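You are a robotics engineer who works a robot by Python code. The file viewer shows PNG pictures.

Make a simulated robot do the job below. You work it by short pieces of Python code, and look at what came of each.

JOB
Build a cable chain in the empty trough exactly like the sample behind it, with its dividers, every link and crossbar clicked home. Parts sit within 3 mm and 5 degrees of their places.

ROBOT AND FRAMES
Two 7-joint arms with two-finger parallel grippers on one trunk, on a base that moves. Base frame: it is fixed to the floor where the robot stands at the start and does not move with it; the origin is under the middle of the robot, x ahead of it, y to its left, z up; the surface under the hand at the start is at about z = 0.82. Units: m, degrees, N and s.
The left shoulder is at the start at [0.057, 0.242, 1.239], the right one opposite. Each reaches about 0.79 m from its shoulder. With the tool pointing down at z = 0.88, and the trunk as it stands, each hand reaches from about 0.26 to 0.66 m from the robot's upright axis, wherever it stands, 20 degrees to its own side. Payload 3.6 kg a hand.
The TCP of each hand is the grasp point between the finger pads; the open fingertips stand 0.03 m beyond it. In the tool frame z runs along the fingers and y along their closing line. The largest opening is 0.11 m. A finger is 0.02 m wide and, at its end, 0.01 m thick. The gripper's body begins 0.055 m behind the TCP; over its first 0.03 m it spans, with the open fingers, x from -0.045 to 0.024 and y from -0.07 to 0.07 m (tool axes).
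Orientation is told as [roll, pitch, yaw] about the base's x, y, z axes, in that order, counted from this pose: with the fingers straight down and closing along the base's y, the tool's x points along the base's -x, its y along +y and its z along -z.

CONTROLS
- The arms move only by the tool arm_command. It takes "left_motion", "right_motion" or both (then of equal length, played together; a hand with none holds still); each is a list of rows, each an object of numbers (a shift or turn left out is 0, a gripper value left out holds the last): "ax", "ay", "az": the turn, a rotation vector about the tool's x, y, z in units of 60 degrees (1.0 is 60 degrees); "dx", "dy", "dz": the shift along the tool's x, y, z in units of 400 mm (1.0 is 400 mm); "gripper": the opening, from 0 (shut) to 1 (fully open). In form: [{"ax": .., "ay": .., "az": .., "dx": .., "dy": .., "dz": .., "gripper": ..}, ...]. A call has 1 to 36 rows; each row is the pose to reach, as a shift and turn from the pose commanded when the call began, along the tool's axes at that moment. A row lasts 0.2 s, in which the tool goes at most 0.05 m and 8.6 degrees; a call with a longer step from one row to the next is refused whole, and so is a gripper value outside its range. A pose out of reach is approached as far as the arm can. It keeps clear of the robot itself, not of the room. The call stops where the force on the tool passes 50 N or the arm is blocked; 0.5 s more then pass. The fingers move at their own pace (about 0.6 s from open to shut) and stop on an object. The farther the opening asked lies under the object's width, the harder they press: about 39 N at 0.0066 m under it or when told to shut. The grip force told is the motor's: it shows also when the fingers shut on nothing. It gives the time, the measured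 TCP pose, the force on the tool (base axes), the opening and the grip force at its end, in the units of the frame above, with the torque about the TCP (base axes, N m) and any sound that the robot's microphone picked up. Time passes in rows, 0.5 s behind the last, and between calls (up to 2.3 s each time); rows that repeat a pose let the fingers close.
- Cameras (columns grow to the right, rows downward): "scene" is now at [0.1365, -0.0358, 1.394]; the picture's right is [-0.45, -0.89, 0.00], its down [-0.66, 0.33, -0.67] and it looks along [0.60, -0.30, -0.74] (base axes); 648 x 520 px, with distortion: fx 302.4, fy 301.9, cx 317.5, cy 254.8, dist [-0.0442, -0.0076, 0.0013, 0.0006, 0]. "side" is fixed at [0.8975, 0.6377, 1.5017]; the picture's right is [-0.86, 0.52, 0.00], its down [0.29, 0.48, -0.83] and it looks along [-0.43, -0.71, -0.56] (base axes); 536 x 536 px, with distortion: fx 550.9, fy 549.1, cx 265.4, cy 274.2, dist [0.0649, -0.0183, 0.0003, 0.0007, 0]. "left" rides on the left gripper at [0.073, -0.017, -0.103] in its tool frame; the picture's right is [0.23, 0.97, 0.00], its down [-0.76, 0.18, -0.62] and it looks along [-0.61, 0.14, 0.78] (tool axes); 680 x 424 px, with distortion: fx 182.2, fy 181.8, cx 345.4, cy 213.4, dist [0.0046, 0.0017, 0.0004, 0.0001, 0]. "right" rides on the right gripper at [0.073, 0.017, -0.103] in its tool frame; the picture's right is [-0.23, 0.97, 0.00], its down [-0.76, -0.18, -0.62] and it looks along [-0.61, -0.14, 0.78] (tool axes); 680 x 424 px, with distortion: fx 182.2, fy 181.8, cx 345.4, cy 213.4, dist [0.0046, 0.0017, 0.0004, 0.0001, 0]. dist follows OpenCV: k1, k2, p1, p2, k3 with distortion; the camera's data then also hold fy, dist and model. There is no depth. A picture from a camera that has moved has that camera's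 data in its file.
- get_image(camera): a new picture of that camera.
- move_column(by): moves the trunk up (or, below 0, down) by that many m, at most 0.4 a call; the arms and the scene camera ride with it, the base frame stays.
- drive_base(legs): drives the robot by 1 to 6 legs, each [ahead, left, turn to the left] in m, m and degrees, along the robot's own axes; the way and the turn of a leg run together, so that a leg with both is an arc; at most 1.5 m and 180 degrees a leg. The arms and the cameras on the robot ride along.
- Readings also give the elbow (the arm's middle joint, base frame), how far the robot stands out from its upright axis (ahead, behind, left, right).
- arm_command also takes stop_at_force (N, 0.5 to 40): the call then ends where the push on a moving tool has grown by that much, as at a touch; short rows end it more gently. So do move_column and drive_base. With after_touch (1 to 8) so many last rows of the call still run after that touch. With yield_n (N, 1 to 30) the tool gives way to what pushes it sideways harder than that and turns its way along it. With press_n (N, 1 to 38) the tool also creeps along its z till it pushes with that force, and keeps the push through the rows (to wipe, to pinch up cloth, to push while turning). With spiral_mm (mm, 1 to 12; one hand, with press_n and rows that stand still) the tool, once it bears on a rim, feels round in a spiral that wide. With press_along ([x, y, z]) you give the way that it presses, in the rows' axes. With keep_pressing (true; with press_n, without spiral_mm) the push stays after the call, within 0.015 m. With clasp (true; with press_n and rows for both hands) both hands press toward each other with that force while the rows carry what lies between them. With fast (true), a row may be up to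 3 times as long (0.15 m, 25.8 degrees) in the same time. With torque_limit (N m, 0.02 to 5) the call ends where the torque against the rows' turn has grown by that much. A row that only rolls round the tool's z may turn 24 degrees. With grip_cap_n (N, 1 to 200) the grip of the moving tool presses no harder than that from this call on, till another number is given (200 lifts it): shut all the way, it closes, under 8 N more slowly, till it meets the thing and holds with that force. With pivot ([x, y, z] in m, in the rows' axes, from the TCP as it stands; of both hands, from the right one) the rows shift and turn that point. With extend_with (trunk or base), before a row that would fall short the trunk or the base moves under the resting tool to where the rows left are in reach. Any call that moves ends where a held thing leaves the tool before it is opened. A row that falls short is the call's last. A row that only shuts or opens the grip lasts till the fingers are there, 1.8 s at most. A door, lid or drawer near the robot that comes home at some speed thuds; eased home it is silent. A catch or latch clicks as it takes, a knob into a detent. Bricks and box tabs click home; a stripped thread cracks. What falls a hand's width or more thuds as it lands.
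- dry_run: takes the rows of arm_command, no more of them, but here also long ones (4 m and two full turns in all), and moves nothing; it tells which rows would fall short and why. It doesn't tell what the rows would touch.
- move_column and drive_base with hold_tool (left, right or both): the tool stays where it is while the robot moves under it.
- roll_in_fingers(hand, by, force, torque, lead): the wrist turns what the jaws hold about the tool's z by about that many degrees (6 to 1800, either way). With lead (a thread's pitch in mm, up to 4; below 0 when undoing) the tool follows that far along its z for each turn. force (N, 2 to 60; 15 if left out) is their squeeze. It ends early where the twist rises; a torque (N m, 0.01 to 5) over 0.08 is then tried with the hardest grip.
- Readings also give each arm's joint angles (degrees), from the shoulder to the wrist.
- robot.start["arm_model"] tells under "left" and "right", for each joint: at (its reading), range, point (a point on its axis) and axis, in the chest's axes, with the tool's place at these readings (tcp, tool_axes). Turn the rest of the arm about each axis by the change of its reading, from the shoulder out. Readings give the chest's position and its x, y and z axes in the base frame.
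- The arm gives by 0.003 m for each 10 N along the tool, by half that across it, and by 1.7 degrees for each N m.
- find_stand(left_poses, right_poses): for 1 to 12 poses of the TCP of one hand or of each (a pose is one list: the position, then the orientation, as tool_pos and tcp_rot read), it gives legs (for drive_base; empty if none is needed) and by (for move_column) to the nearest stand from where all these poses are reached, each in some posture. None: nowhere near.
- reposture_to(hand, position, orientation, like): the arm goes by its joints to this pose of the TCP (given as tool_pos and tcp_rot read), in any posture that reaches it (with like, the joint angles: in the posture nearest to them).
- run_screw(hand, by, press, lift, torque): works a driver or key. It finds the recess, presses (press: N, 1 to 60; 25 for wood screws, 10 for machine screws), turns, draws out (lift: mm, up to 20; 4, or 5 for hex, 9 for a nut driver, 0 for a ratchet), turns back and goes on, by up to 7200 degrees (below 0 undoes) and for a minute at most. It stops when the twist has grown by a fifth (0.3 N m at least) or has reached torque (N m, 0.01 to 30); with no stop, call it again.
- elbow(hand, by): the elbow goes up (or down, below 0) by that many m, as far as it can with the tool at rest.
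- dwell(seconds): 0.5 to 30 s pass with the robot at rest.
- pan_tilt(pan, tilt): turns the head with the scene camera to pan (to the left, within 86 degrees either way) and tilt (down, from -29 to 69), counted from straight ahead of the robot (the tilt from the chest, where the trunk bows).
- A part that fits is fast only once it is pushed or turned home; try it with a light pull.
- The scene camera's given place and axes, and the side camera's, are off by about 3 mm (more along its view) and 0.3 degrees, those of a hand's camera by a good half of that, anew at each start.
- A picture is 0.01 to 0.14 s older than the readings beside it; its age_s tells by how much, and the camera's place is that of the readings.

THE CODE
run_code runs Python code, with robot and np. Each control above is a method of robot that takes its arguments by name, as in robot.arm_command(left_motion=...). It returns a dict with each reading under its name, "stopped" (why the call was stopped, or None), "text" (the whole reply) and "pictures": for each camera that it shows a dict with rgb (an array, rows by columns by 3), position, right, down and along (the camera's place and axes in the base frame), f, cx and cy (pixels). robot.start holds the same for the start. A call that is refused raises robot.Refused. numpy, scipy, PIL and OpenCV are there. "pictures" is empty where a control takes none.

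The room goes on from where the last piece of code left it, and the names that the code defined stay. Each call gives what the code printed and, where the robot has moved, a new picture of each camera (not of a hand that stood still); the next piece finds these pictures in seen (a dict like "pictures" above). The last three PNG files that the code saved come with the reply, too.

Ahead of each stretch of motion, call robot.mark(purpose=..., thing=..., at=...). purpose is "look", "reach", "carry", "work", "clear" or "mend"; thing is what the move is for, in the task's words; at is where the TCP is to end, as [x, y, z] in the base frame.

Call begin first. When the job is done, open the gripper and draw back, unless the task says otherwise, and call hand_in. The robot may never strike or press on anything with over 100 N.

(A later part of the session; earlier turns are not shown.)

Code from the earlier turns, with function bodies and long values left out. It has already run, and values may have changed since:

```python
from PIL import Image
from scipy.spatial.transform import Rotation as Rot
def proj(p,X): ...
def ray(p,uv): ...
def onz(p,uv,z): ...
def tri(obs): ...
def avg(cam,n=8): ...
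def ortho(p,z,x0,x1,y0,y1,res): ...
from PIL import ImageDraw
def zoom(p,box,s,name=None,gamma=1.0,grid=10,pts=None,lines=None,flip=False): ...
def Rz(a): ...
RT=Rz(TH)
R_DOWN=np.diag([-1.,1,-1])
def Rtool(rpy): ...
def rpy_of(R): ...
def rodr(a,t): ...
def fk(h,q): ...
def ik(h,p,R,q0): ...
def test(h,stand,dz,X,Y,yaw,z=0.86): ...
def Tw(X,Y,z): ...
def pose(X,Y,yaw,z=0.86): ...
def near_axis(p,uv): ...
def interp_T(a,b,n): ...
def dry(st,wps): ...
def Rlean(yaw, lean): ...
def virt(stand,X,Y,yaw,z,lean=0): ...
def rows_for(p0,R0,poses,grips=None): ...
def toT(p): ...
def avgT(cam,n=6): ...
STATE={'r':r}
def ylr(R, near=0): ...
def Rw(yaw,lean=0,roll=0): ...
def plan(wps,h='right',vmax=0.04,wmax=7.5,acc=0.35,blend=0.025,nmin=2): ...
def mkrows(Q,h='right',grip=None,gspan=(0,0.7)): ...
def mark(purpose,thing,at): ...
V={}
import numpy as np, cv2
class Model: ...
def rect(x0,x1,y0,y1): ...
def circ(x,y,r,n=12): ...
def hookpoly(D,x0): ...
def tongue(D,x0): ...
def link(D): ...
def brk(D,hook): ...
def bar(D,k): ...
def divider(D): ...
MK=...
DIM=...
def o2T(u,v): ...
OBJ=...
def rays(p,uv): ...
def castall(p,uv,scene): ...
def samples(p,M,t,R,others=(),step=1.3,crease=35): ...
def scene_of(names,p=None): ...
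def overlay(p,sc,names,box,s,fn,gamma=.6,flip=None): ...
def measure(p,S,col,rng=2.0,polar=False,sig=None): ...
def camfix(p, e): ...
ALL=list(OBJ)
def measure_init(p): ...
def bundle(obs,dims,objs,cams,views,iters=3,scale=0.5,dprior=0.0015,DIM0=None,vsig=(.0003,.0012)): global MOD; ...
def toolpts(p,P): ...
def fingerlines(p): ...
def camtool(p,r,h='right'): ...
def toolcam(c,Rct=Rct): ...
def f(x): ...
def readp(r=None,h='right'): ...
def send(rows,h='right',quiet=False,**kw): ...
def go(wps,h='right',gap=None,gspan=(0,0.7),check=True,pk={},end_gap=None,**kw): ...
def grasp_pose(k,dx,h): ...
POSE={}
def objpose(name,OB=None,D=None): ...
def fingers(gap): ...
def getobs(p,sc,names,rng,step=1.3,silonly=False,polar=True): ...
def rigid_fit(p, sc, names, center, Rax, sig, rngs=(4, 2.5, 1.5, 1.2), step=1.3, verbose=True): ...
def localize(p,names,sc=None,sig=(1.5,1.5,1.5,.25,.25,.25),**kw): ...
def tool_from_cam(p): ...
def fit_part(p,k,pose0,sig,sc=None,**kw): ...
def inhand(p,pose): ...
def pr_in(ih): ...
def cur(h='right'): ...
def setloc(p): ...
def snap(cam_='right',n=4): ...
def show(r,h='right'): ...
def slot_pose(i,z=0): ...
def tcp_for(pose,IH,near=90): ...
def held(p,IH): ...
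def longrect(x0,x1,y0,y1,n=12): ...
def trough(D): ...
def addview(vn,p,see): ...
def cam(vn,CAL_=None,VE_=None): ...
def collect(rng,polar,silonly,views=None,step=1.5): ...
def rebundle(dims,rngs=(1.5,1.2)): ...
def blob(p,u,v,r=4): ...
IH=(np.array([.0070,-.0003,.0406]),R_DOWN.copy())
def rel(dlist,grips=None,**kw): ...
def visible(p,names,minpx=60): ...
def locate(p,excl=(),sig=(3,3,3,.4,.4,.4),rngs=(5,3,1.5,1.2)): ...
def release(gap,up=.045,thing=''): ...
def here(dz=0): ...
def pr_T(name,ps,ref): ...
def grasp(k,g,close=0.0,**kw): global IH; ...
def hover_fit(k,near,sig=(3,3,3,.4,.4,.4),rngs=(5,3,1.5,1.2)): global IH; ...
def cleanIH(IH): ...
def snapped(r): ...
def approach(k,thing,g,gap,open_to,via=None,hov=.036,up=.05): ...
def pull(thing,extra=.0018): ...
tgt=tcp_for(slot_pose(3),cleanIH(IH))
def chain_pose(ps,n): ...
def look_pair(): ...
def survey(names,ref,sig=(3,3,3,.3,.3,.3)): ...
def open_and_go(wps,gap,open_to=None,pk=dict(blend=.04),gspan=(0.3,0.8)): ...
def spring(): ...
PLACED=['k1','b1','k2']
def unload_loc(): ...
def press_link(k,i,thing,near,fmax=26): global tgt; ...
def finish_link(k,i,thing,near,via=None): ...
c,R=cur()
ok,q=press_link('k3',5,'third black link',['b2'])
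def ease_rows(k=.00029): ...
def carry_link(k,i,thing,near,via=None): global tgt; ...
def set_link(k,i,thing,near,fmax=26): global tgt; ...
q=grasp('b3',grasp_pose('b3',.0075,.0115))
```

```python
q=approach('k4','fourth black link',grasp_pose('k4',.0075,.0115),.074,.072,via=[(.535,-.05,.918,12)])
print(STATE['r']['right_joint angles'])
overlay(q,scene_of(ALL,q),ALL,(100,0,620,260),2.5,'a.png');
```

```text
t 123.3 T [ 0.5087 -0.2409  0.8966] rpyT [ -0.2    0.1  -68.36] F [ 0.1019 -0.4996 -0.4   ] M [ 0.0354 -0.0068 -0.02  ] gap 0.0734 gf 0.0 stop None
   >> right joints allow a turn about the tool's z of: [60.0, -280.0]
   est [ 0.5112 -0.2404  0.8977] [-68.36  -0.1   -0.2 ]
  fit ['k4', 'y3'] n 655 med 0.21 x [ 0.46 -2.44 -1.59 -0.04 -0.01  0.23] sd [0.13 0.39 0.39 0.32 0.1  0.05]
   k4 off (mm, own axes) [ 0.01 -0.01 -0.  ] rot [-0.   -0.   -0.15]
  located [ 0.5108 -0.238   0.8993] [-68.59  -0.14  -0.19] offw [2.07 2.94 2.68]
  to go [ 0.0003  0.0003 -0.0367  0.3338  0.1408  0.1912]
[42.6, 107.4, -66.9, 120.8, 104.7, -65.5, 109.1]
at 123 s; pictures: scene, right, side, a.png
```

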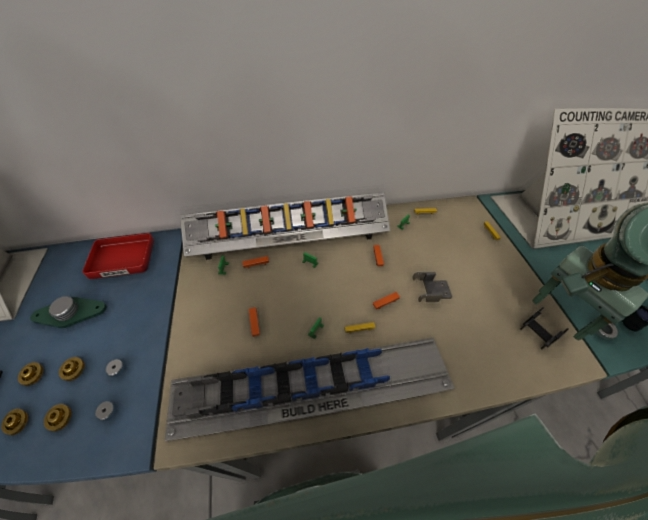

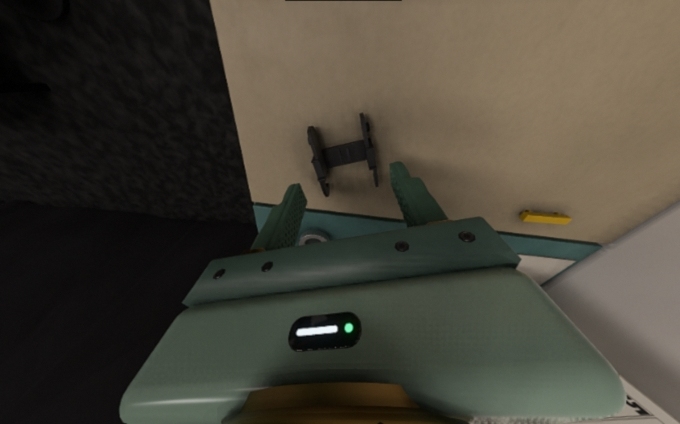

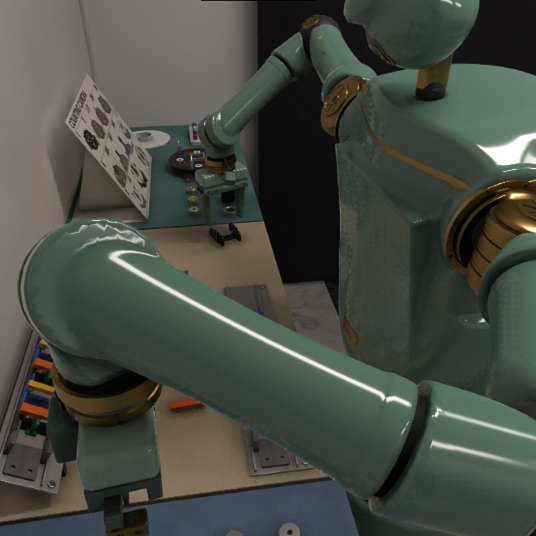

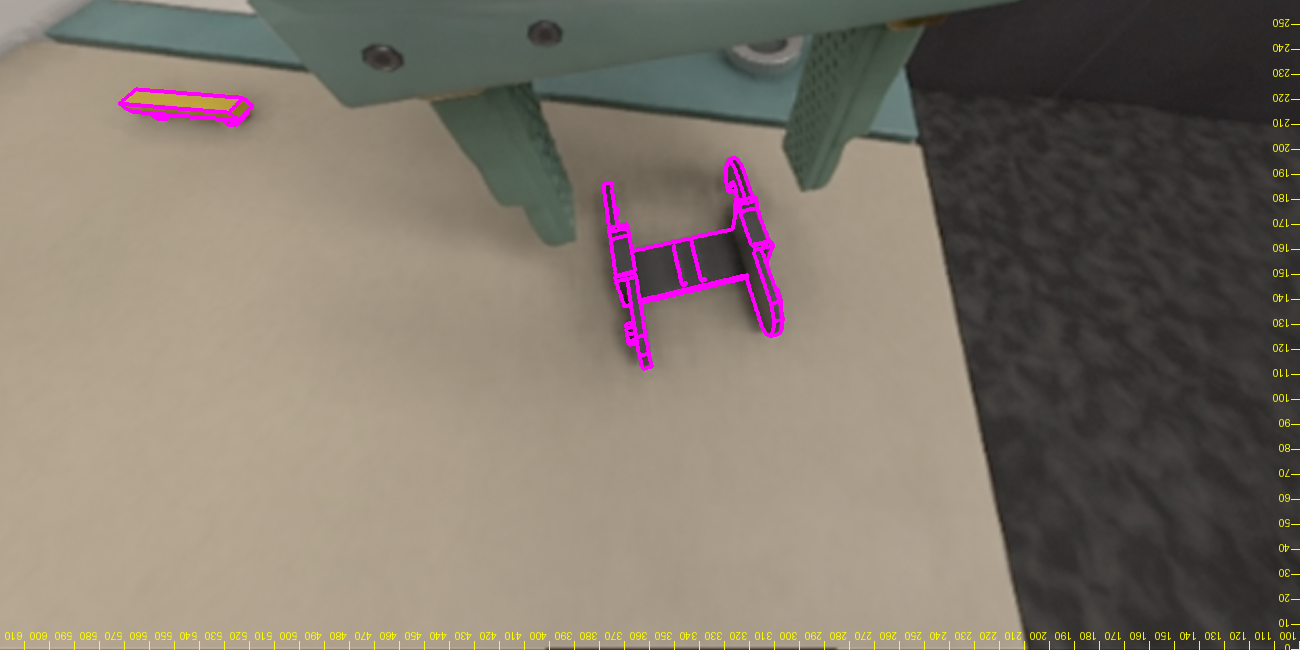

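```python
def grasp(k,g,close=0.0,few=False,vmax=.015,**kw):
    global IH
    g=np.r_[g,np.zeros(6-len(g))]; c=cur()[0]; mid=g.copy(); mid[2]=max(g[2]+.012,c[2]-.014)
    r=go([mid,g],pk=dict(vmax=vmax,acc=.5,blend=.01),end_gap=close,**kw)
    p=snap(); q=locate(p,excl=[] if few else [k],sig=(2,2,2,.3,.3,.3)); setloc(q); V[k+'g']=q
    ps0=objpose(k); t,R=inhand(q,ps0); t[1]=-.0003; yaw=Rot.from_matrix(R_DOWN@R).as_euler('xyz',degrees=True); yaw[0]=0; yaw[2]=180*np.round(yaw[2]/180)
    R=R_DOWN@Rot.from_euler('xyz',yaw,degrees=True).as_matrix()
    ps=fit_part(q,k,held(q,(t,R)),(1.5,.6,1.0 if few else .4,.5,.5,.5),rngs=(2.5,1.5,1.2)); IH=inhand(q,ps); pr_in(IH); POSE[k]=ps
    return q
q=grasp('k4',grasp_pose('k4',.0075,.0115),few=True)
finish_link('k4',7,'fourth black link',['b3'],via=[(.54,-.07,.918,12)])
```

```text
t 125.7 T [ 0.509  -0.2398  0.8591] rpyT [  0.     0.   -67.96] F [-0.2474  0.3298 -0.3   ] M [-0.0223  0.0015  0.04  ] gap 0.0553 gf 38.6 stop None
   >> right joints allow a turn about the tool's z of: [60.0, -280.0]
   est [ 0.511  -0.2368  0.8618] [-67.96  -0.     0.  ]
  fit ['k4', 'y3'] n 722 med 0.22 x [-0.09  0.11  0.13 -0.01  0.05  0.24] sd [0.07 0.18 0.27 0.25 0.07 0.05]
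  located [ 0.5111 -0.2369  0.8616] [-68.2    0.01   0.05] offw [2.16 2.82 2.55]
  fit ['k4'] n 560 med 0.22 x [ 0.02 -0.01 -0.04 -0.03 -0.16  0.04] sd [0.14 0.12 0.27 0.32 0.33 0.14]
  in hand (mm) [ 6.78 -0.31 40.64] rot [-0.03 -0.15  0.04]
t 131.3 T [0.49   0.0781 0.8967] rpyT [ 0.    0.   90.24] F [ 0.1941 -0.4608  0.1   ] M [-0.0315 -0.0024 -0.01  ] gap 0.0553 gf 39.1 stop None
   >> right joints allow a turn about the tool's z of: [130.0, -230.0]
   est [0.4922 0.0809 0.8992] [90.24 -0.    0.  ]
  in hand (mm) [ 6.79 -0.24 40.7 ] rot [ 0.03 -0.12  0.01]
  fit 8 n 1424 med 0.28 x [-0.66  1.53 -1.36  0.25 -0.19  0.03] sd [0.12 0.3  0.25 0.1  0.06 0.06]
  fit ['b3'] n 296 med 0.19 x [ 0.04 -0.03  0.02  0.   -0.    0.01] sd [0.2  0.28 0.28 0.1  0.1  0.1 ]
  near shift [-0.04  0.03 -0.02]
  located [0.4928 0.0794 0.9006] [90.2  -0.25  0.19] offw [2.79 1.32 3.9 ]
   k4 off (mm, own axes) [-1.47  1.53 35.2 ] rot [0.22 0.13 0.03]
t 133.2 T [0.4922 0.0799 0.8739] rpyT [-0.3  -0.3  90.34] F [-0.4899 -0.6403 -0.1   ] M [-0.0209  0.0238  0.03  ] gap 0.0553 gf 38.8 stop None
   >> right joints allow a turn about the tool's z of: [130.0, -220.0]
   est [0.495  0.0812 0.8778] [90.34  0.3  -0.3 ]
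  in hand (mm) [ 6.76 -0.25 40.68] rot [-0.05 -0.19  0.06]
  fit 7 n 1365 med 0.25 x [ 0.44  0.69  0.42  0.18 -0.07  0.07] sd [0.1  0.22 0.17 0.09 0.05 0.05]
  fit ['b3'] n 331 med 0.25 x [ 0.14 -0.02  0.06  0.   -0.01  0.01] sd [0.16 0.26 0.27 0.1  0.1  0.1 ]
  near shift [-0.14  0.02 -0.06]
  located [0.4944 0.0805 0.8773] [90.26  0.12 -0.23] offw [2.25 0.63 3.44]
   k4 off (mm, own axes) [-0.08 -0.43 11.92] rot [-0.28 -0.31  0.15]
t 135.4 T [0.4926 0.0805 0.8691] rpyT [-0.7   0.1  90.54] F [-2.3573 -1.1013  2.    ] M [-0.05   -0.0102  0.06  ] gap 0.0553 gf 38.9 stop stopped in row 9 (right hand): the force on the tool changed by as much as was asked; the commanded pose now lies on the row's line, as far along as the tool got
   >> right joints allow a turn about the tool's z of: [130.0, -220.0] | stopped in row 9 (right hand): the force on the tool changed by as much as was asked; the commanded pose now lies on the row's line, as far along as the tool got
   est [0.4948 0.0811 0.8725] [90.54 -0.1  -0.7 ]
  in hand (mm) [ 6.75 -0.3  40.67] rot [-0.25 -0.27  0.06]
  fit 5 n 870 med 0.22 x [ 0.32  0.27  0.22  0.21 -0.1   0.08] sd [0.11 0.27 0.22 0.19 0.07 0.05]
  fit ['b3'] n 329 med 0.22 x [ 0.24  0.04  0.06  0.   -0.01  0.01] sd [0.16 0.26 0.27 0.1  0.1  0.1 ]
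  near shift [-0.24 -0.04 -0.06]
  located [0.4943 0.0808 0.8723] [90.46 -0.31 -0.6 ] offw [1.77 0.33 3.18]
   k4 off (mm, own axes) [-0.07 -0.67  6.93] rot [-0.85  0.04  0.35]
SOUND []
at 135 s; pictures: scene, right, side, b.png
```

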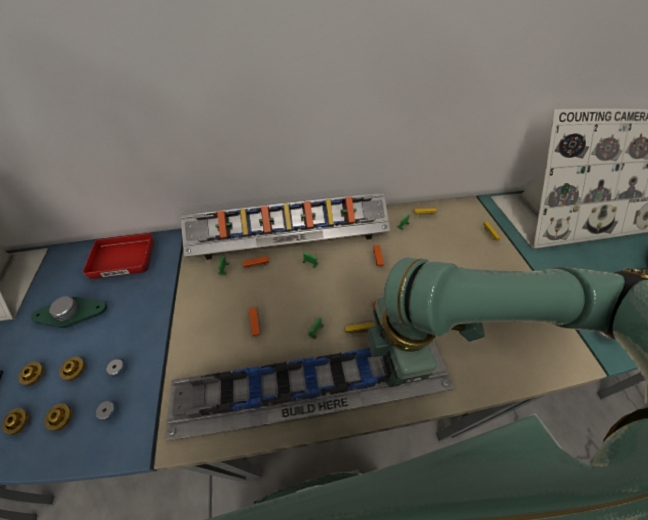

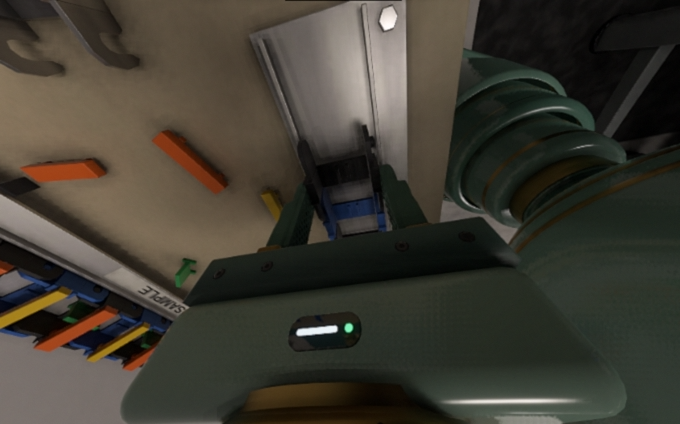

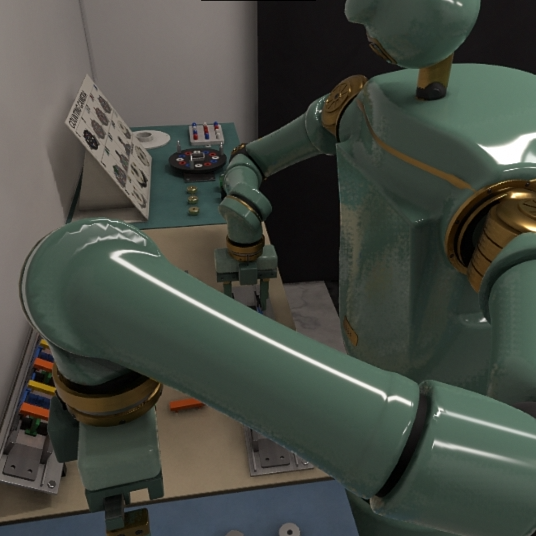

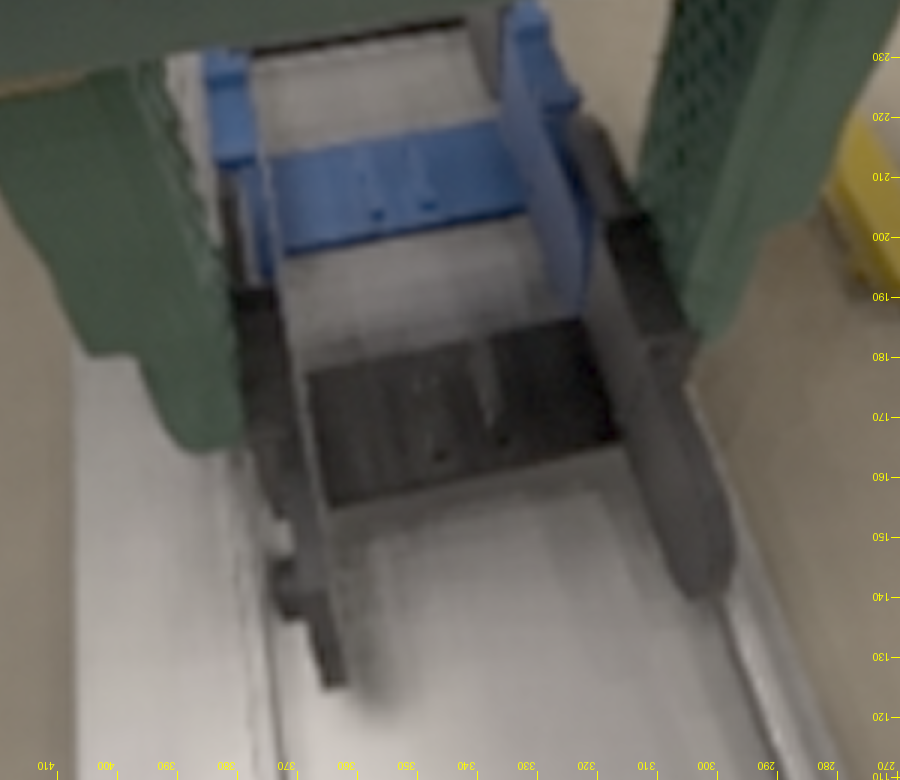

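```python
mark('mend','fourth black link',tgt)
r=rel([(-.0003,0,.0017),(-.0009,0,.0025)])
q=hover_fit('k4',['b3'],sig=(2,2,2,.5,.5,.5),rngs=(3,1.5,1.2)); pr_T('k4',POSE['k4'],slot_pose(7))
e=slot_pose(7)[1].T@(POSE['k4'][0]-slot_pose(7)[0]); assert abs(e[1])<.0007
c,R=cur(); STATE['loc']=(c+[.0003,0,0],R)
ok,q=press_link('k4',7,'fourth black link',['b3']); print(ok)
if ok==['heard: snap']: POSE['k4']=slot_pose(7); PLACED.append('k4')
zoom(q,(270,110,420,240),6,'b.png',.55,flip=True);
```

```text
t 136.3 T [0.4917 0.0806 0.8706] rpyT [-0.2   0.1  90.24] F [-0.1599 -2.4545 -1.3   ] M [-0.0839  0.0189  0.11  ] gap 0.0553 gf 39.0 stop None
   >> right joints allow a turn about the tool's z of: [130.0, -220.0]
   est [0.4934 0.0809 0.8738] [90.24 -0.1  -0.2 ]
  in hand (mm) [ 6.75 -0.36 40.66] rot [-0.31 -0.29  0.04]
  fit 6 n 1304 med 0.26 x [-0.85  0.07  0.54  0.22 -0.12  0.16] sd [0.1  0.23 0.19 0.1  0.05 0.05]
  fit ['b3'] n 336 med 0.23 x [ 0.08  0.03  0.07  0.   -0.01  0.01] sd [0.15 0.26 0.27 0.1  0.1  0.1 ]
  near shift [-0.08 -0.03 -0.07]
  located [0.4942 0.0808 0.8732] [90.08 -0.32 -0.07] offw [2.56 0.24 2.58]
   k4 off (mm, own axes) [-0.12 -0.21  7.84] rot [-0.38  0.03 -0.06]
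t 138.2 T [0.4912 0.0782 0.8692] rpyT [-0.8  -0.5  90.34] F [-0.3396  0.291   2.5   ] M [-0.0451 -0.0732  0.03  ] gap 0.0554 gf 38.9 stop stopped in row 7 (right hand): the force on the tool changed by as much as was asked; the commanded pose now lies on the row's line, as far along as the tool got
   >> right joints allow a turn about the tool's z of: [130.0, -220.0] | stopped in row 7 (right hand): the force on the tool changed by as much as was asked; the commanded pose now lies on the row's line, as far along as the tool got
   est [0.4937 0.0784 0.8718] [90.34  0.5  -0.8 ]
  in hand (mm) [ 6.76 -0.42 40.65] rot [-0.44 -0.31  0.02]
  fit 6 n 1268 med 0.28 x [-0.17 -1.21 -0.86  0.21 -0.17  0.04] sd [0.1  0.22 0.19 0.1  0.05 0.05]
  fit ['b3'] n 325 med 0.2 x [ 0.06  0.04  0.1   0.01 -0.01  0.01] sd [0.15 0.26 0.27 0.1  0.1  0.1 ]
  near shift [-0.06 -0.04 -0.1 ]
  located [0.4938 0.0796 0.8726] [90.3   0.29 -0.63] offw [2.68 1.43 3.37]
   k4 off (mm, own axes) [-0.9  -0.3   7.17] rot [-1.07 -0.59  0.14]
[]
at 138 s; pictures: scene, side, b.png
```

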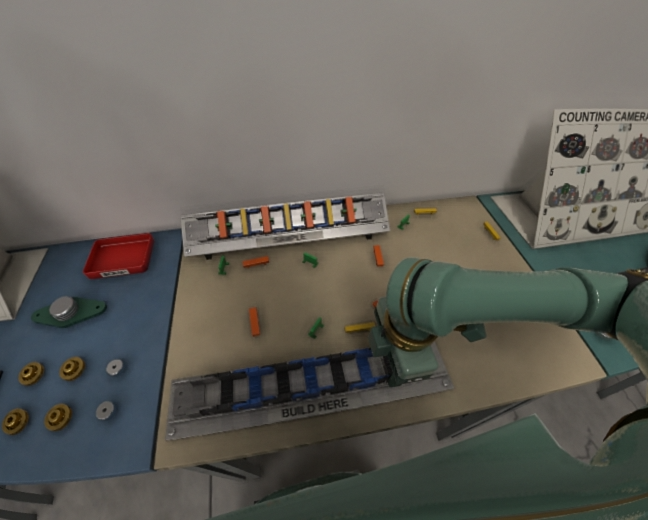

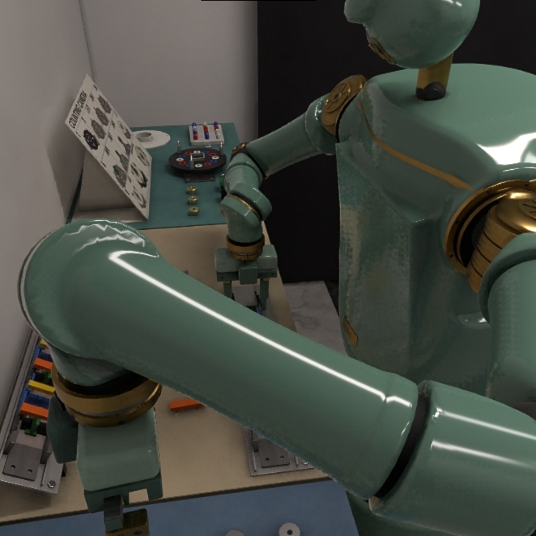

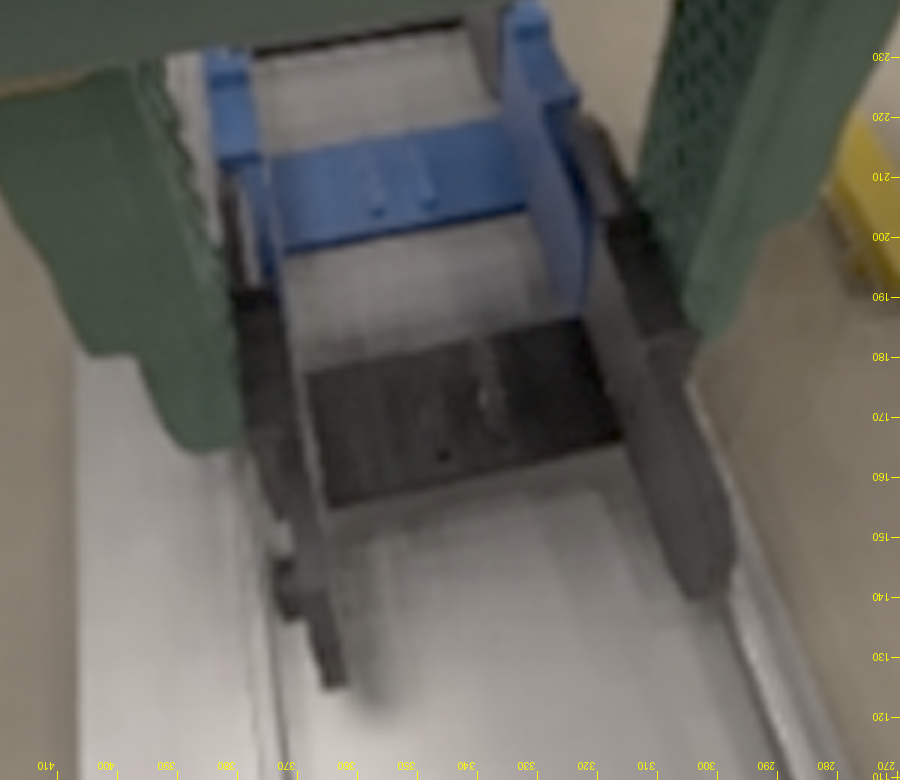

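```python
p=snap(n=8); q=hover_fit('k4',['b3'],sig=(1,1,1,.2,.2,.2),rngs=(1.5,1.2)); pr_T('k4',POSE['k4'],slot_pose(7))
def rectify(q,z,xr,yr,res=.0002):
    t,R=objpose('fix'); xs=np.arange(xr[0],xr[1],res); ys=np.arange(yr[0],yr[1],res)
    X=np.stack(np.broadcast_arrays(xs[:,None],ys[None,:],z),-1)@R.T+t; uv=proj(q,X).astype(np.float32)
    return cv2.remap(q['f32'],uv[...,0],uv[...,1],cv2.INTER_CUBIC),xs,ys
im,xs,ys=rectify(q,.0075,(-.425,-.30),(-.045,.06),.0001)
I=Image.fromarray((255*(np.clip(im,0,255)/255)**.7).astype(np.uint8)); d=ImageDraw.Draw(I)
for y in(-.031,-.029,-.028,0,.028,.029,.031):
    u=(y-ys[0])/.0001; d.line([(u,0),(u,60)],fill=(0,255,255)); d.line([(u,600),(u,630)],fill=(0,255,255))
I.save('a.png')
for a,b in((-.405,-.385),(-.38,-.365)):
    pr=im[(xs>a)&(xs<b)].mean((0,2)); gr=np.gradient(pr)
    from scipy.signal import find_peaks
    pk,_=find_peaks(np.abs(gr),height=.35); print([(round(ys[i]*1000,1),round(float(gr[i]),1)) for i in pk])
```

```text
in hand (mm) [ 6.77 -0.44 40.65] rot [-0.52 -0.32  0.01]
  fit 6 n 1294 med 0.27 x [-0.07 -0.06 -0.    0.03  0.    0.  ] sd [0.1  0.21 0.18 0.09 0.05 0.05]
  fit ['b3'] n 320 med 0.21 x [ 0.08  0.    0.09  0.01 -0.01  0.01] sd [0.15 0.27 0.27 0.1  0.1  0.1 ]
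  near shift [-0.08 -0.   -0.09]
  located [0.4939 0.0797 0.8725] [90.3   0.26 -0.63] offw [2.69 1.48 3.31]
   k4 off (mm, own axes) [-0.86 -0.33  7.12] rot [-1.15 -0.58  0.13]
[(np.float64(-39.1), -0.4), (np.float64(-36.0), -0.7), (np.float64(-34.5), 1.6), (np.float64(-32.4), -1.1), (np.float64(-30.7), 3.9), (np.float64(-28.9), 1.9), (np.float64(-27.8), -6.8), (np.float64(-25.9), 1.9), (np.float64(-22.2), 1.8), (np.float64(-18.9), -0.5), (np.float64(-15.0), 0.5), (np.float64(8.6), 0.5), (np.float64(27.3), -2.3), (np.float64(29.2), -7.2), (np.float64(30.3), 11.6), (np.float64(32.2), -4.4), (np.float64(33.0), 4.6), (np.float64(34.1), -0.4), (np.float64(36.5), -0.5), (np.float64(38.0), -1.3), (np.float64(39.3), 1.0), (np.float64(39.8), 1.2), (np.float64(40.2), 1.3), (np.float64(40.7), 1.6), (np.float64(46.2), -0.6), (np.float64(46.7), -1.2), (np.float64(47.3), -1.4), (np.float64(47.9), -1.4), (np.float64(48.3), -1.0), (np.float64(51.5), 0.9), (np.float64(52.0), 0.6), (np.float64(53.0), -10.0), (np.float64(54.0), 0.9), (np.float64(54.5), 0.5), (np.float64(55.3), 0.4), (np.float64(55.8), 0.5), (np.float64(56.3), 0.5), (np.float64(56.9), 0.4)]
[(np.float64(-39.0), -0.4), (np.float64(-36.1), -0.6), (np.float64(-34.3), 1.3), (np.float64(-32.6), -1.0), (np.float64(-30.7), 2.6), (np.float64(-28.9), 1.9), (np.float64(-27.7), -6.5), (np.float64(-26.0), 2.4), (np.float64(-21.8), 1.3), (np.float64(-17.5), -0.4), (np.float64(6.4), 0.4), (np.float64(9.9), 0.4), (np.float64(11.2), 0.4), (np.float64(11.7), 0.4), (np.float64(13.4), 0.4), (np.float64(15.2), 0.4), (np.float64(27.0), -2.1), (np.float64(29.2), -7.1), (np.float64(30.3), 8.9), (np.float64(32.1), -2.2), (np.float64(33.0), 4.5), (np.float64(38.0), -0.4), (np.float64(39.2), -0.5), (np.float64(49.5), 0.4), (np.float64(51.6), 1.0),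 (np.float64(52.2), 0.8), (np.float64(53.1), -11.8), (np.float64(54.3), 1.6), (np.float64(55.2), 0.4), (np.float64(55.8), 0.4), (np.float64(56.4), 0.6), (np.float64(57.1), 0.6)]
at 138 s; pictures: a.png
```

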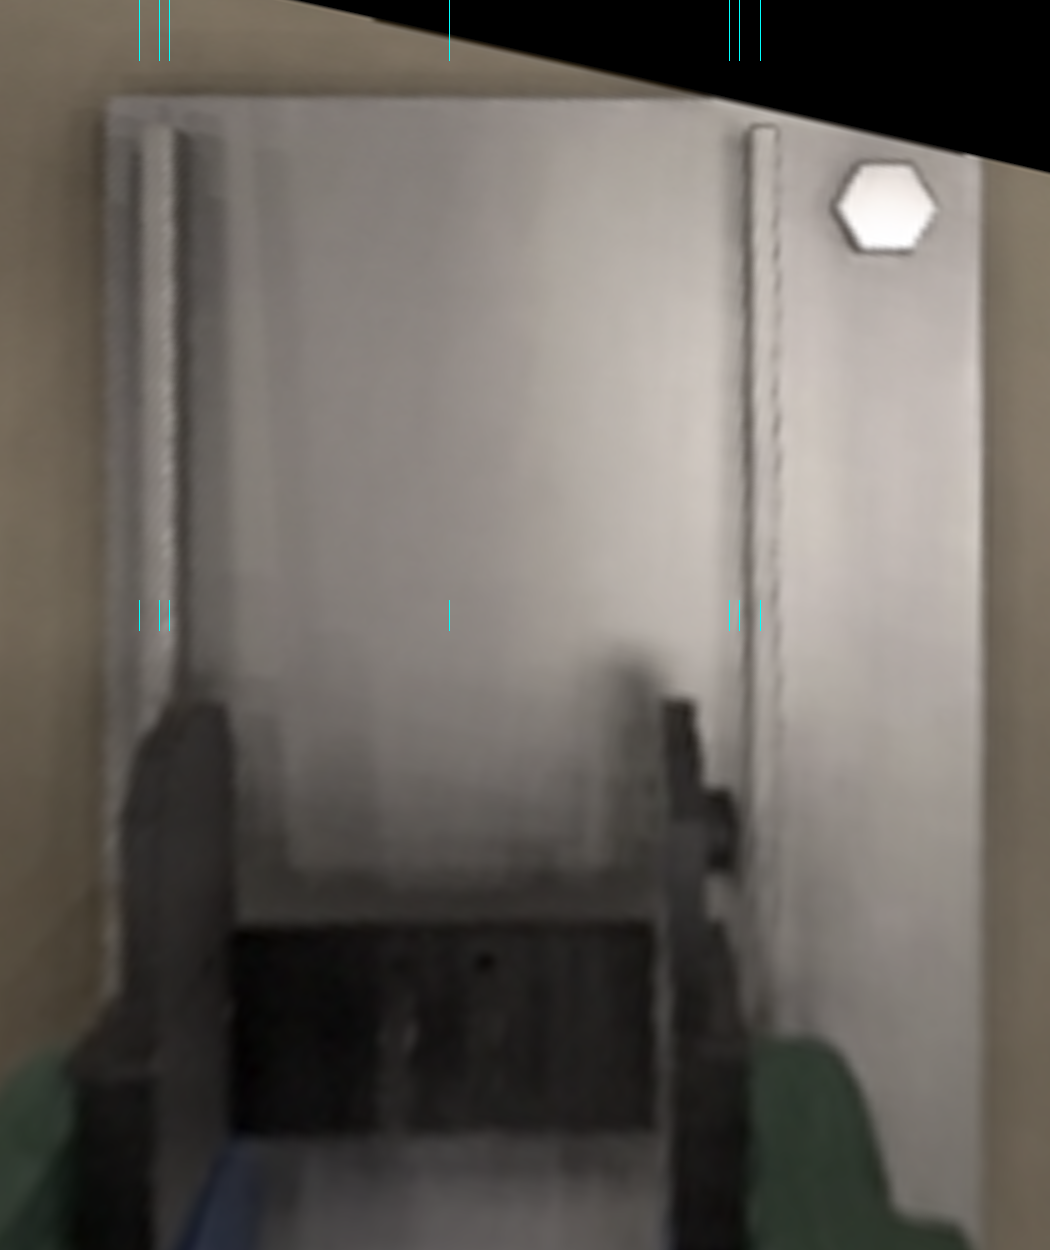

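```python
mark('mend','fourth black link',tgt)
r=rel([(-.0004,.0003,.002),(-.0013,.0005,.0028)])
def rail_centre(q,x0,x1):
    im,xs,ys=rectify(q,.0072,(x0,x1),(-.04,.04),.0001); pr=im.mean((0,2)); gr=np.gradient(pr)
    a=ys[(ys>-.0305)&(ys<-.0262)][np.argmin(gr[(ys>-.0305)&(ys<-.0262)])]; b=ys[(ys>.0275)&(ys<.0318)][np.argmax(gr[(ys>.0275)&(ys<.0318)])]
    return np.round(np.array([a,b,(a+b)/2])*1000,2)
q=hover_fit('k4',['b3'],sig=(2,2,2,.5,.5,.5),rngs=(3,1.5,1.2)); pr_T('k4',POSE['k4'],slot_pose(7)); print('rails',rail_centre(q,-.39,-.365))
for k,i in(('b3',6),('k3',5)):
    ps=fit_part(q,k,slot_pose(i),(.3,1,2,.3,.3,.3),rngs=(2.5,1.5,1.2),verbose=False); pr_T(k,ps,slot_pose(i))
```

```text
t 138.8 T [0.4898 0.0781 0.8711] rpyT [-0.1  -0.5  90.24] F [ 0.3346  1.009  -0.7   ] M [-0.0121 -0.0485 -0.03  ] gap 0.0554 gf 38.9 stop None
   >> right joints allow a turn about the tool's z of: [130.0, -220.0]
   est [0.4925 0.0796 0.8744] [90.24  0.5  -0.1 ]
  in hand (mm) [ 6.77 -0.47 40.62] rot [-0.54 -0.25 -0.  ]
  fit 7 n 1315 med 0.31 x [-0.72 -0.93  0.75  0.17 -0.16  0.21] sd [0.12 0.24 0.2  0.11 0.05 0.05]
  fit ['b3'] n 336 med 0.19 x [-0.41 -0.08  0.05  0.    0.   -0.01] sd [0.15 0.26 0.27 0.1  0.1  0.1 ]
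  near shift [ 0.41  0.08 -0.05]
  located [0.4935 0.0806 0.8736] [90.03  0.33  0.06] offw [3.71 2.46 2.53]
   k4 off (mm, own axes) [0.12 0.54 8.24] rot [-0.48 -0.58 -0.16]
rails [-28.7   29.2    0.25]
   b3 off (mm, own axes) [-0.06  0.13  0.1 ] rot [-0.01 -0.   -0.09]
   k3 off (mm, own axes) [-0.02 -0.16 -0.49] rot [ 0.01 -0.01  0.  ]
at 139 s; pictures: scene, side
```

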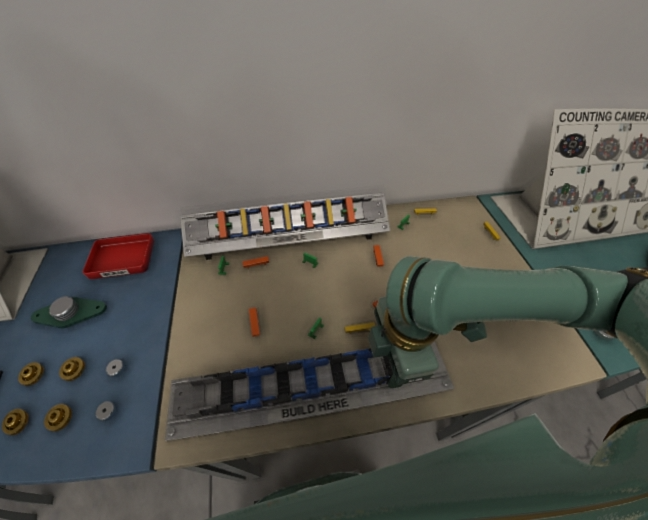

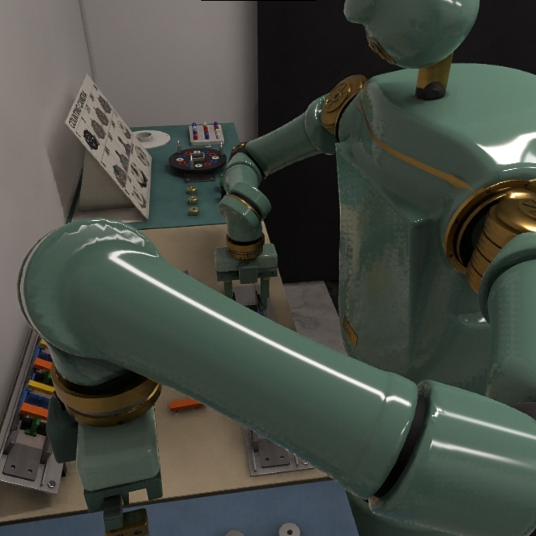

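```python
mark('work','fourth black link',tgt)
r=rel([(-.0001,0,-.0165*(i+1)/7) for i in range(7)],stop_at_force=26)
q=hover_fit('k4',['b3'],sig=(2,2,3,.3,.3,.3),rngs=(4,2,1.2)); pr_T('k4',POSE['k4'],slot_pose(7)); print('rails',rail_centre(q,-.39,-.365))
if snapped(r)==['heard: snap']: POSE['k4']=slot_pose(7); PLACED.append('k4')
zoom(q,(270,110,420,240),6,'b.png',.55,flip=True);
```

```text
t 141.0 T [0.4911 0.0798 0.8639] rpyT [ 0.2  -0.1  90.24] F [ 1.0092 -2.3962  1.7   ] M [-0.0238 -0.0209  0.01  ] gap 0.0553 gf 39.2 stop stopped in row 7 (right hand): the force on the tool changed by as much as was asked; the commanded pose now lies on the row's line, as far along as the tool got
   >> right joints allow a turn about the tool's z of: [130.0, -210.0] | heard: snap | stopped in row 7 (right hand): the force on the tool changed by as much as was asked; the commanded pose now lies on the row's line, as far along as the tool got
   est [0.4948 0.0822 0.8664] [90.24  0.1   0.2 ]
  in hand (mm) [ 6.82 -0.43 40.55] rot [-0.47 -0.22  0.07]
  fit 5 n 877 med 0.22 x [ 0.81  1.52  1.61  0.08 -0.11  0.21] sd [0.11 0.26 0.22 0.19 0.07 0.05]
  fit ['b3'] n 339 med 0.19 x [-0.12 -0.02 -0.04 -0.    0.   -0.01] sd [0.14 0.26 0.26 0.1  0.1  0.1 ]
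  near shift [0.12 0.02 0.04]
  located [0.4941 0.0807 0.8649] [90.03  0.02  0.31] offw [2.97 0.96 0.95]
   k4 off (mm, own axes) [ 0.01  0.13 -0.43] rot [-0.16 -0.25 -0.09]
rails [-28.6  29.    0.2]
at 141 s; pictures: scene, right, side, b.png
```

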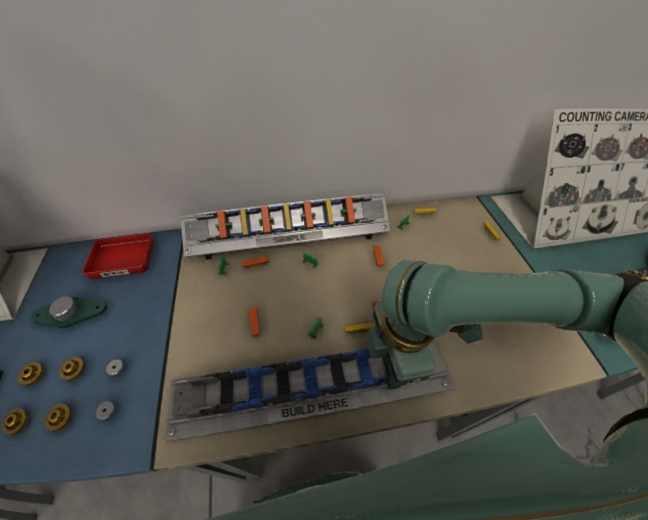

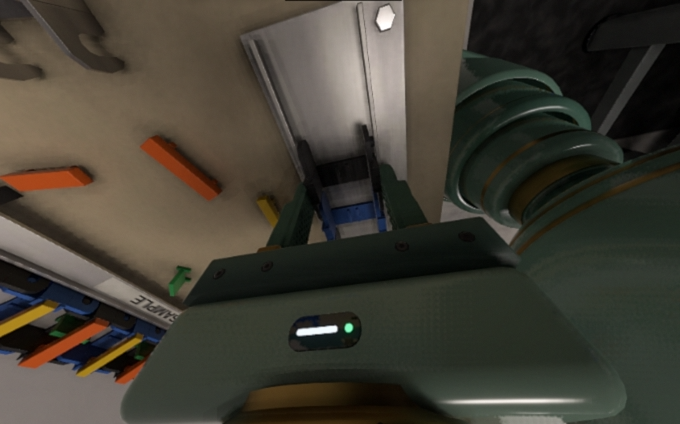

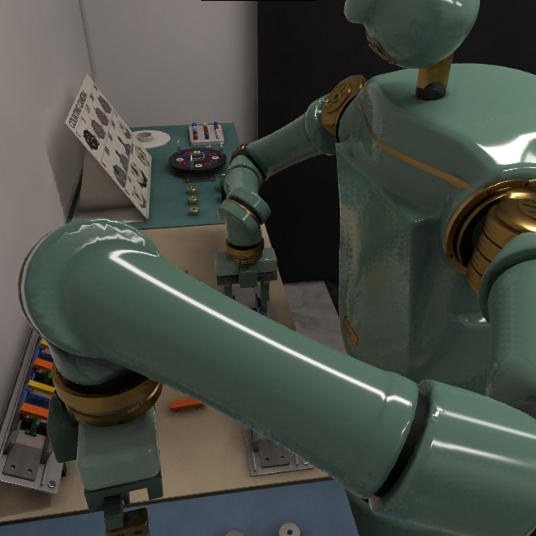

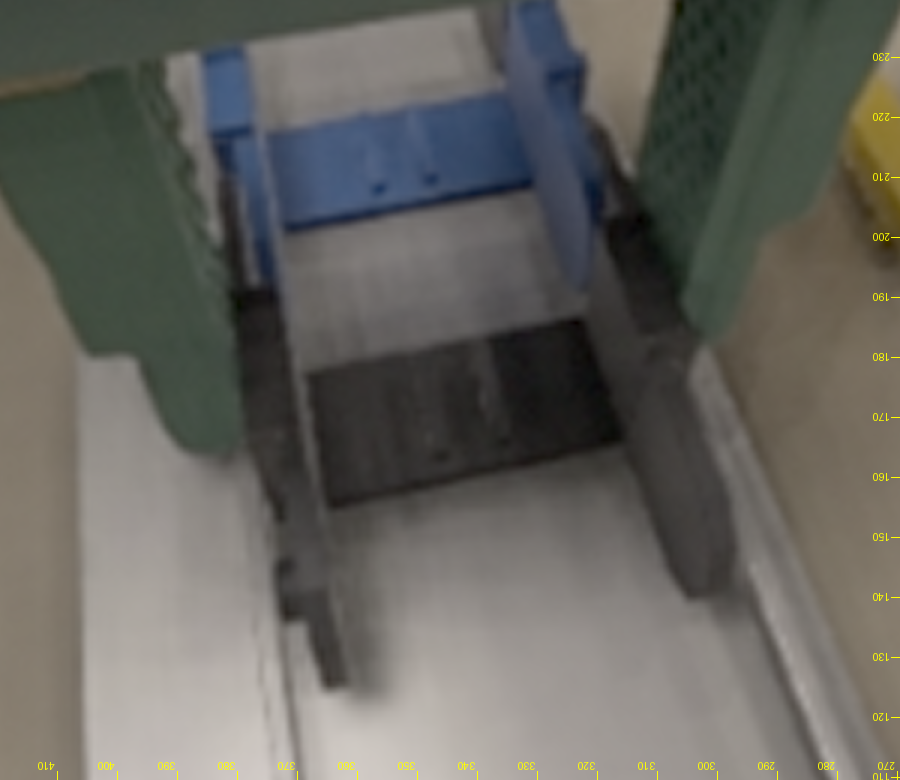

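```python
DIM.update(Rh=.0072,Ri=.0289,Ro=.0316); MOD={k:f(DIM) for k,f in MK.items()}
q=approach('end','end bracket',grasp_pose('end',.0075,.0115),.074,.072)
overlay(q,scene_of(ALL,q),ALL,(100,0,620,260),2.5,'a.png');
s=snap('scene',8); overlay(s,scene_of(ALL),PLACED,(165,330,440,430),5.5,'c.png');
```

```text
t 143.8 T [ 0.6306 -0.0516  0.8986] rpyT [ 0.   -0.4  82.54] F [-0.296   0.9604 -0.6   ] M [-0.033  -0.0247  0.01  ] gap 0.0734 gf 0.1 stop None
   >> right joints allow a turn about the tool's z of: [170.0, -180.0]
   est [ 0.6335 -0.0506  0.8996] [82.54  0.4   0.  ]
  fit 9 n 943 med 0.2 x [-0.27  0.12 -0.94  0.28  0.05  0.23] sd [0.17 0.19 0.16 0.14 0.09 0.03]
   end off (mm, own axes) [-0.03  0.11 -0.  ] rot [ 0.    0.   -0.07]
  located [ 0.6338 -0.0508  0.9005] [82.31  0.13 -0.09] offw [3.25 0.84 1.89]
  to go [-0.0003 -0.0003 -0.0379 -0.1662 -0.1286  0.0903]
at 144 s; pictures: scene, right, side, a.png, c.png
```

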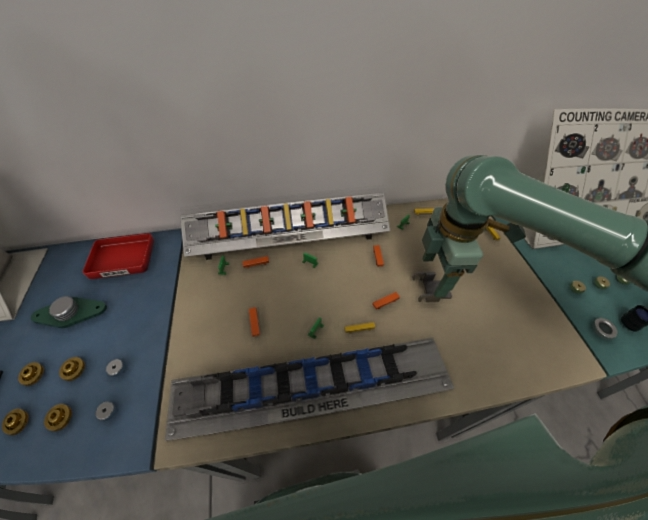

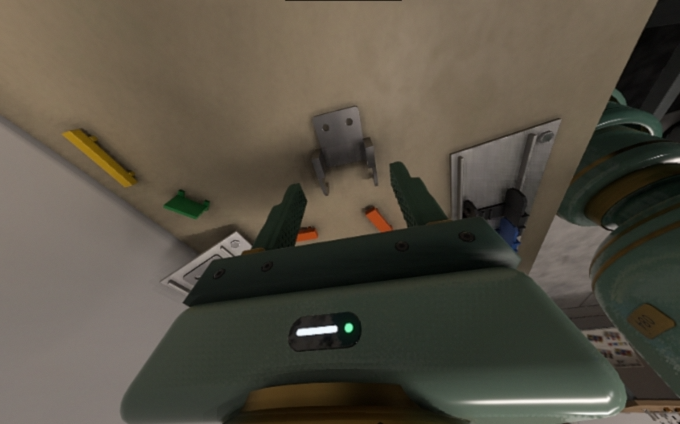

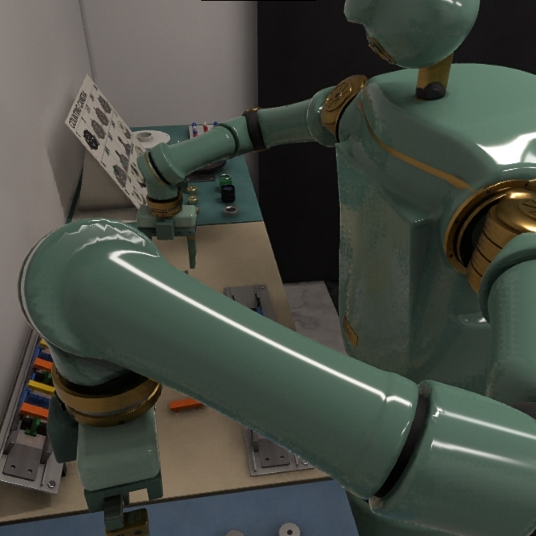

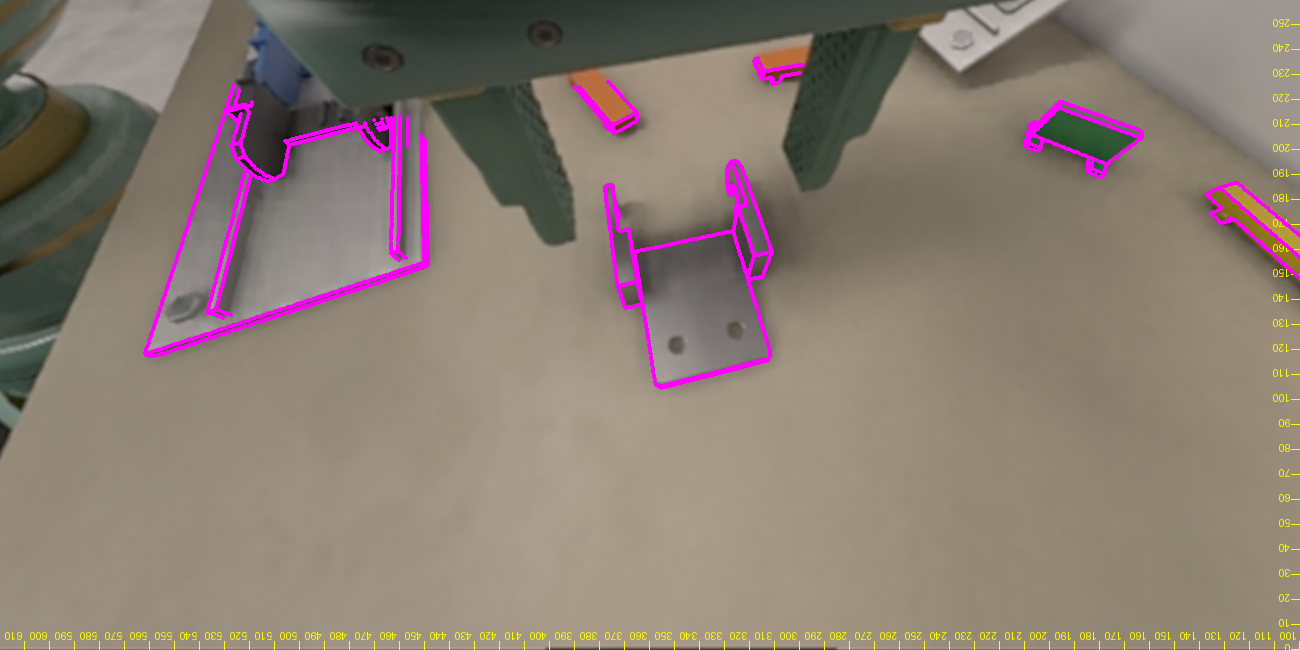

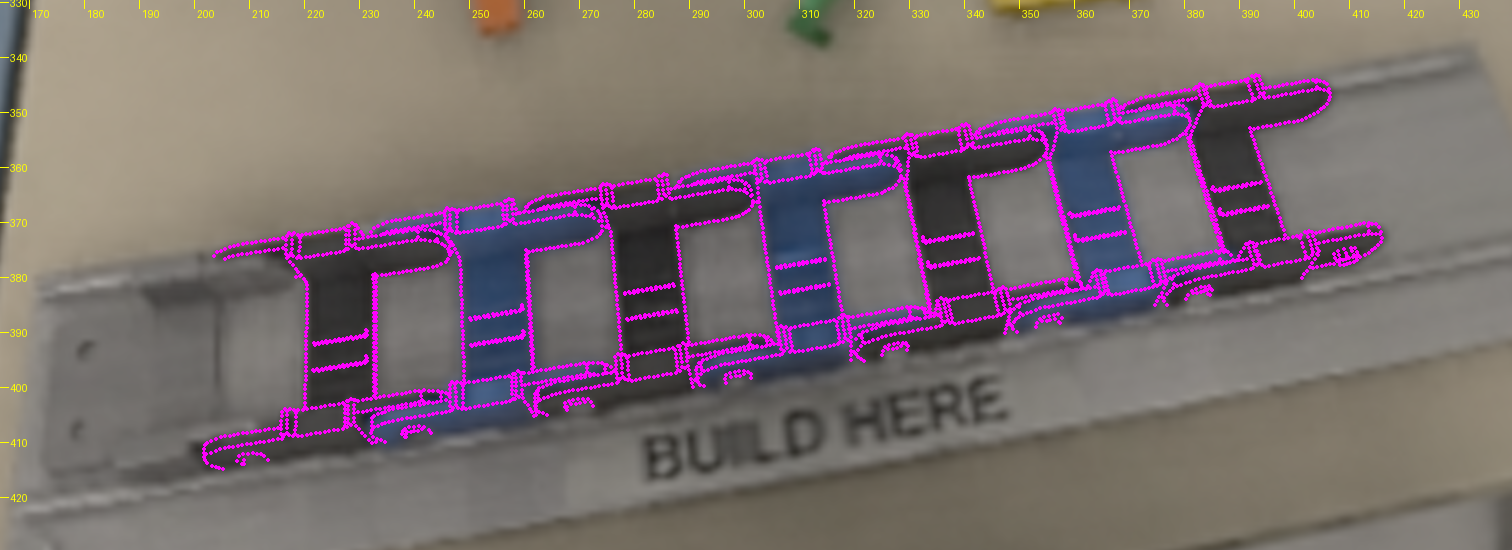

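```python
addview('endpre',V['endpre'],['end','g4','y2','o3','trough'])
def hover_fit(k,near,sig=(3,3,3,.4,.4,.4),rngs=(5,3,1.5,1.2),refit=None):
    global IH
    p=snap(); POSE[k]=held(p,IH)
    if refit is None: refit=k!='end'
    ps=fit_part(p,k,POSE[k],(.6,.4,.25,.4,.4,.4),rngs=(1.5,1.2),verbose=False); pr_in(inhand(p,ps))
    if refit: IH=inhand(p,ps); POSE[k]=ps
    names=[j for j in visible(p,ALL) if j not in(k,'trough')]
    q=localize(p,names,sig=sig,rngs=rngs); POSE[k]=held(q,IH)
    if near:
        q2=localize(q,near,sig=(1,1,.3,.1,.1,.1),rngs=(1.5,1.2),verbose=False); print('  near shift',np.round(1000*(q2['tcp']-q['tcp']),2))
        q=tool_from_cam(dict(q,position=q['position']+0.7*(q2['tcp']-q['tcp'])))
    POSE[k]=held(q,IH); setloc(q); return q
q=grasp('end',grasp_pose('end',.0075,.0115))
q=carry_link('end',8,'end bracket',['k4']); rc=rail_centre(q,-.41,-.395); print('rails',rc)
overlay(q,scene_of(ALL,q),['end','k4','trough'],(250,60,430,245),7,'a.png');
```

```text
t 146.0 T [ 0.6295 -0.0507  0.8582] rpyT [ 0.1  -0.4  82.04] F [-0.2522 -0.4317  0.3   ] M [-0.0092 -0.0039  0.02  ] gap 0.0551 gf 39.0 stop None
   >> right joints allow a turn about the tool's z of: [170.0, -170.0]
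   est [ 0.6328 -0.0499  0.8601] [82.04  0.4   0.1 ]
  fit 5 n 607 med 0.21 x [-0.24 -0.16 -0.49  0.26 -0.06  0.15] sd [0.36 0.18 0.12 0.11 0.09 0.05]
  located [ 0.633  -0.0497  0.8606] [81.89  0.14  0.13] offw [3.49 1.   2.38]
  fit ['end'] n 354 med 0.33 x [ 0.88  0.08  0.02 -0.07  0.04  0.1 ] sd [0.15 0.16 0.32 0.4  0.44 0.25]
  in hand (mm) [ 7.98 -0.22 39.49] rot [-0.07  0.18  0.1 ]
DRY: right hand would fall short: row 7, 8 (row 7: joint 4 at its end (1 is at the shoulder); short by 0.006 m and 0.0 degrees; another posture of the arm reaches the last pose; with extend_with the robot looks for a place from which the rows are in reach)
Traceback (most recent call last):
  File "code66", line 16, in <module>
    q=carry_link('end',8,'end bracket',['k4']); rc=rail_centre(q,-.41,-.395); print('rails',rc)
  File "code58", line 6, in carry_link
    go([c]+(via or [])+[tgt+[0,0,.062,0,0,0],tgt+[0,0,.035,0,0,0]],pk=dict(blend=.025))
    ~~^^^^^^^^^^^^^^^^^^^^^^^^^^^^^^^^^^^^^^^^^^^^^^^^^^^^^^^^^^^^^^^^^^^^^^^^^^^^^^^^^
  File "code26", line 33, in go
    if 'every row' not in tx: print('DRY:',tx); raise RuntimeError('short')
                                                ^^^^^^^^^^^^^^^^^^^^^^^^^^^
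RuntimeError: short
at 146 s; pictures: scene, right, side
```

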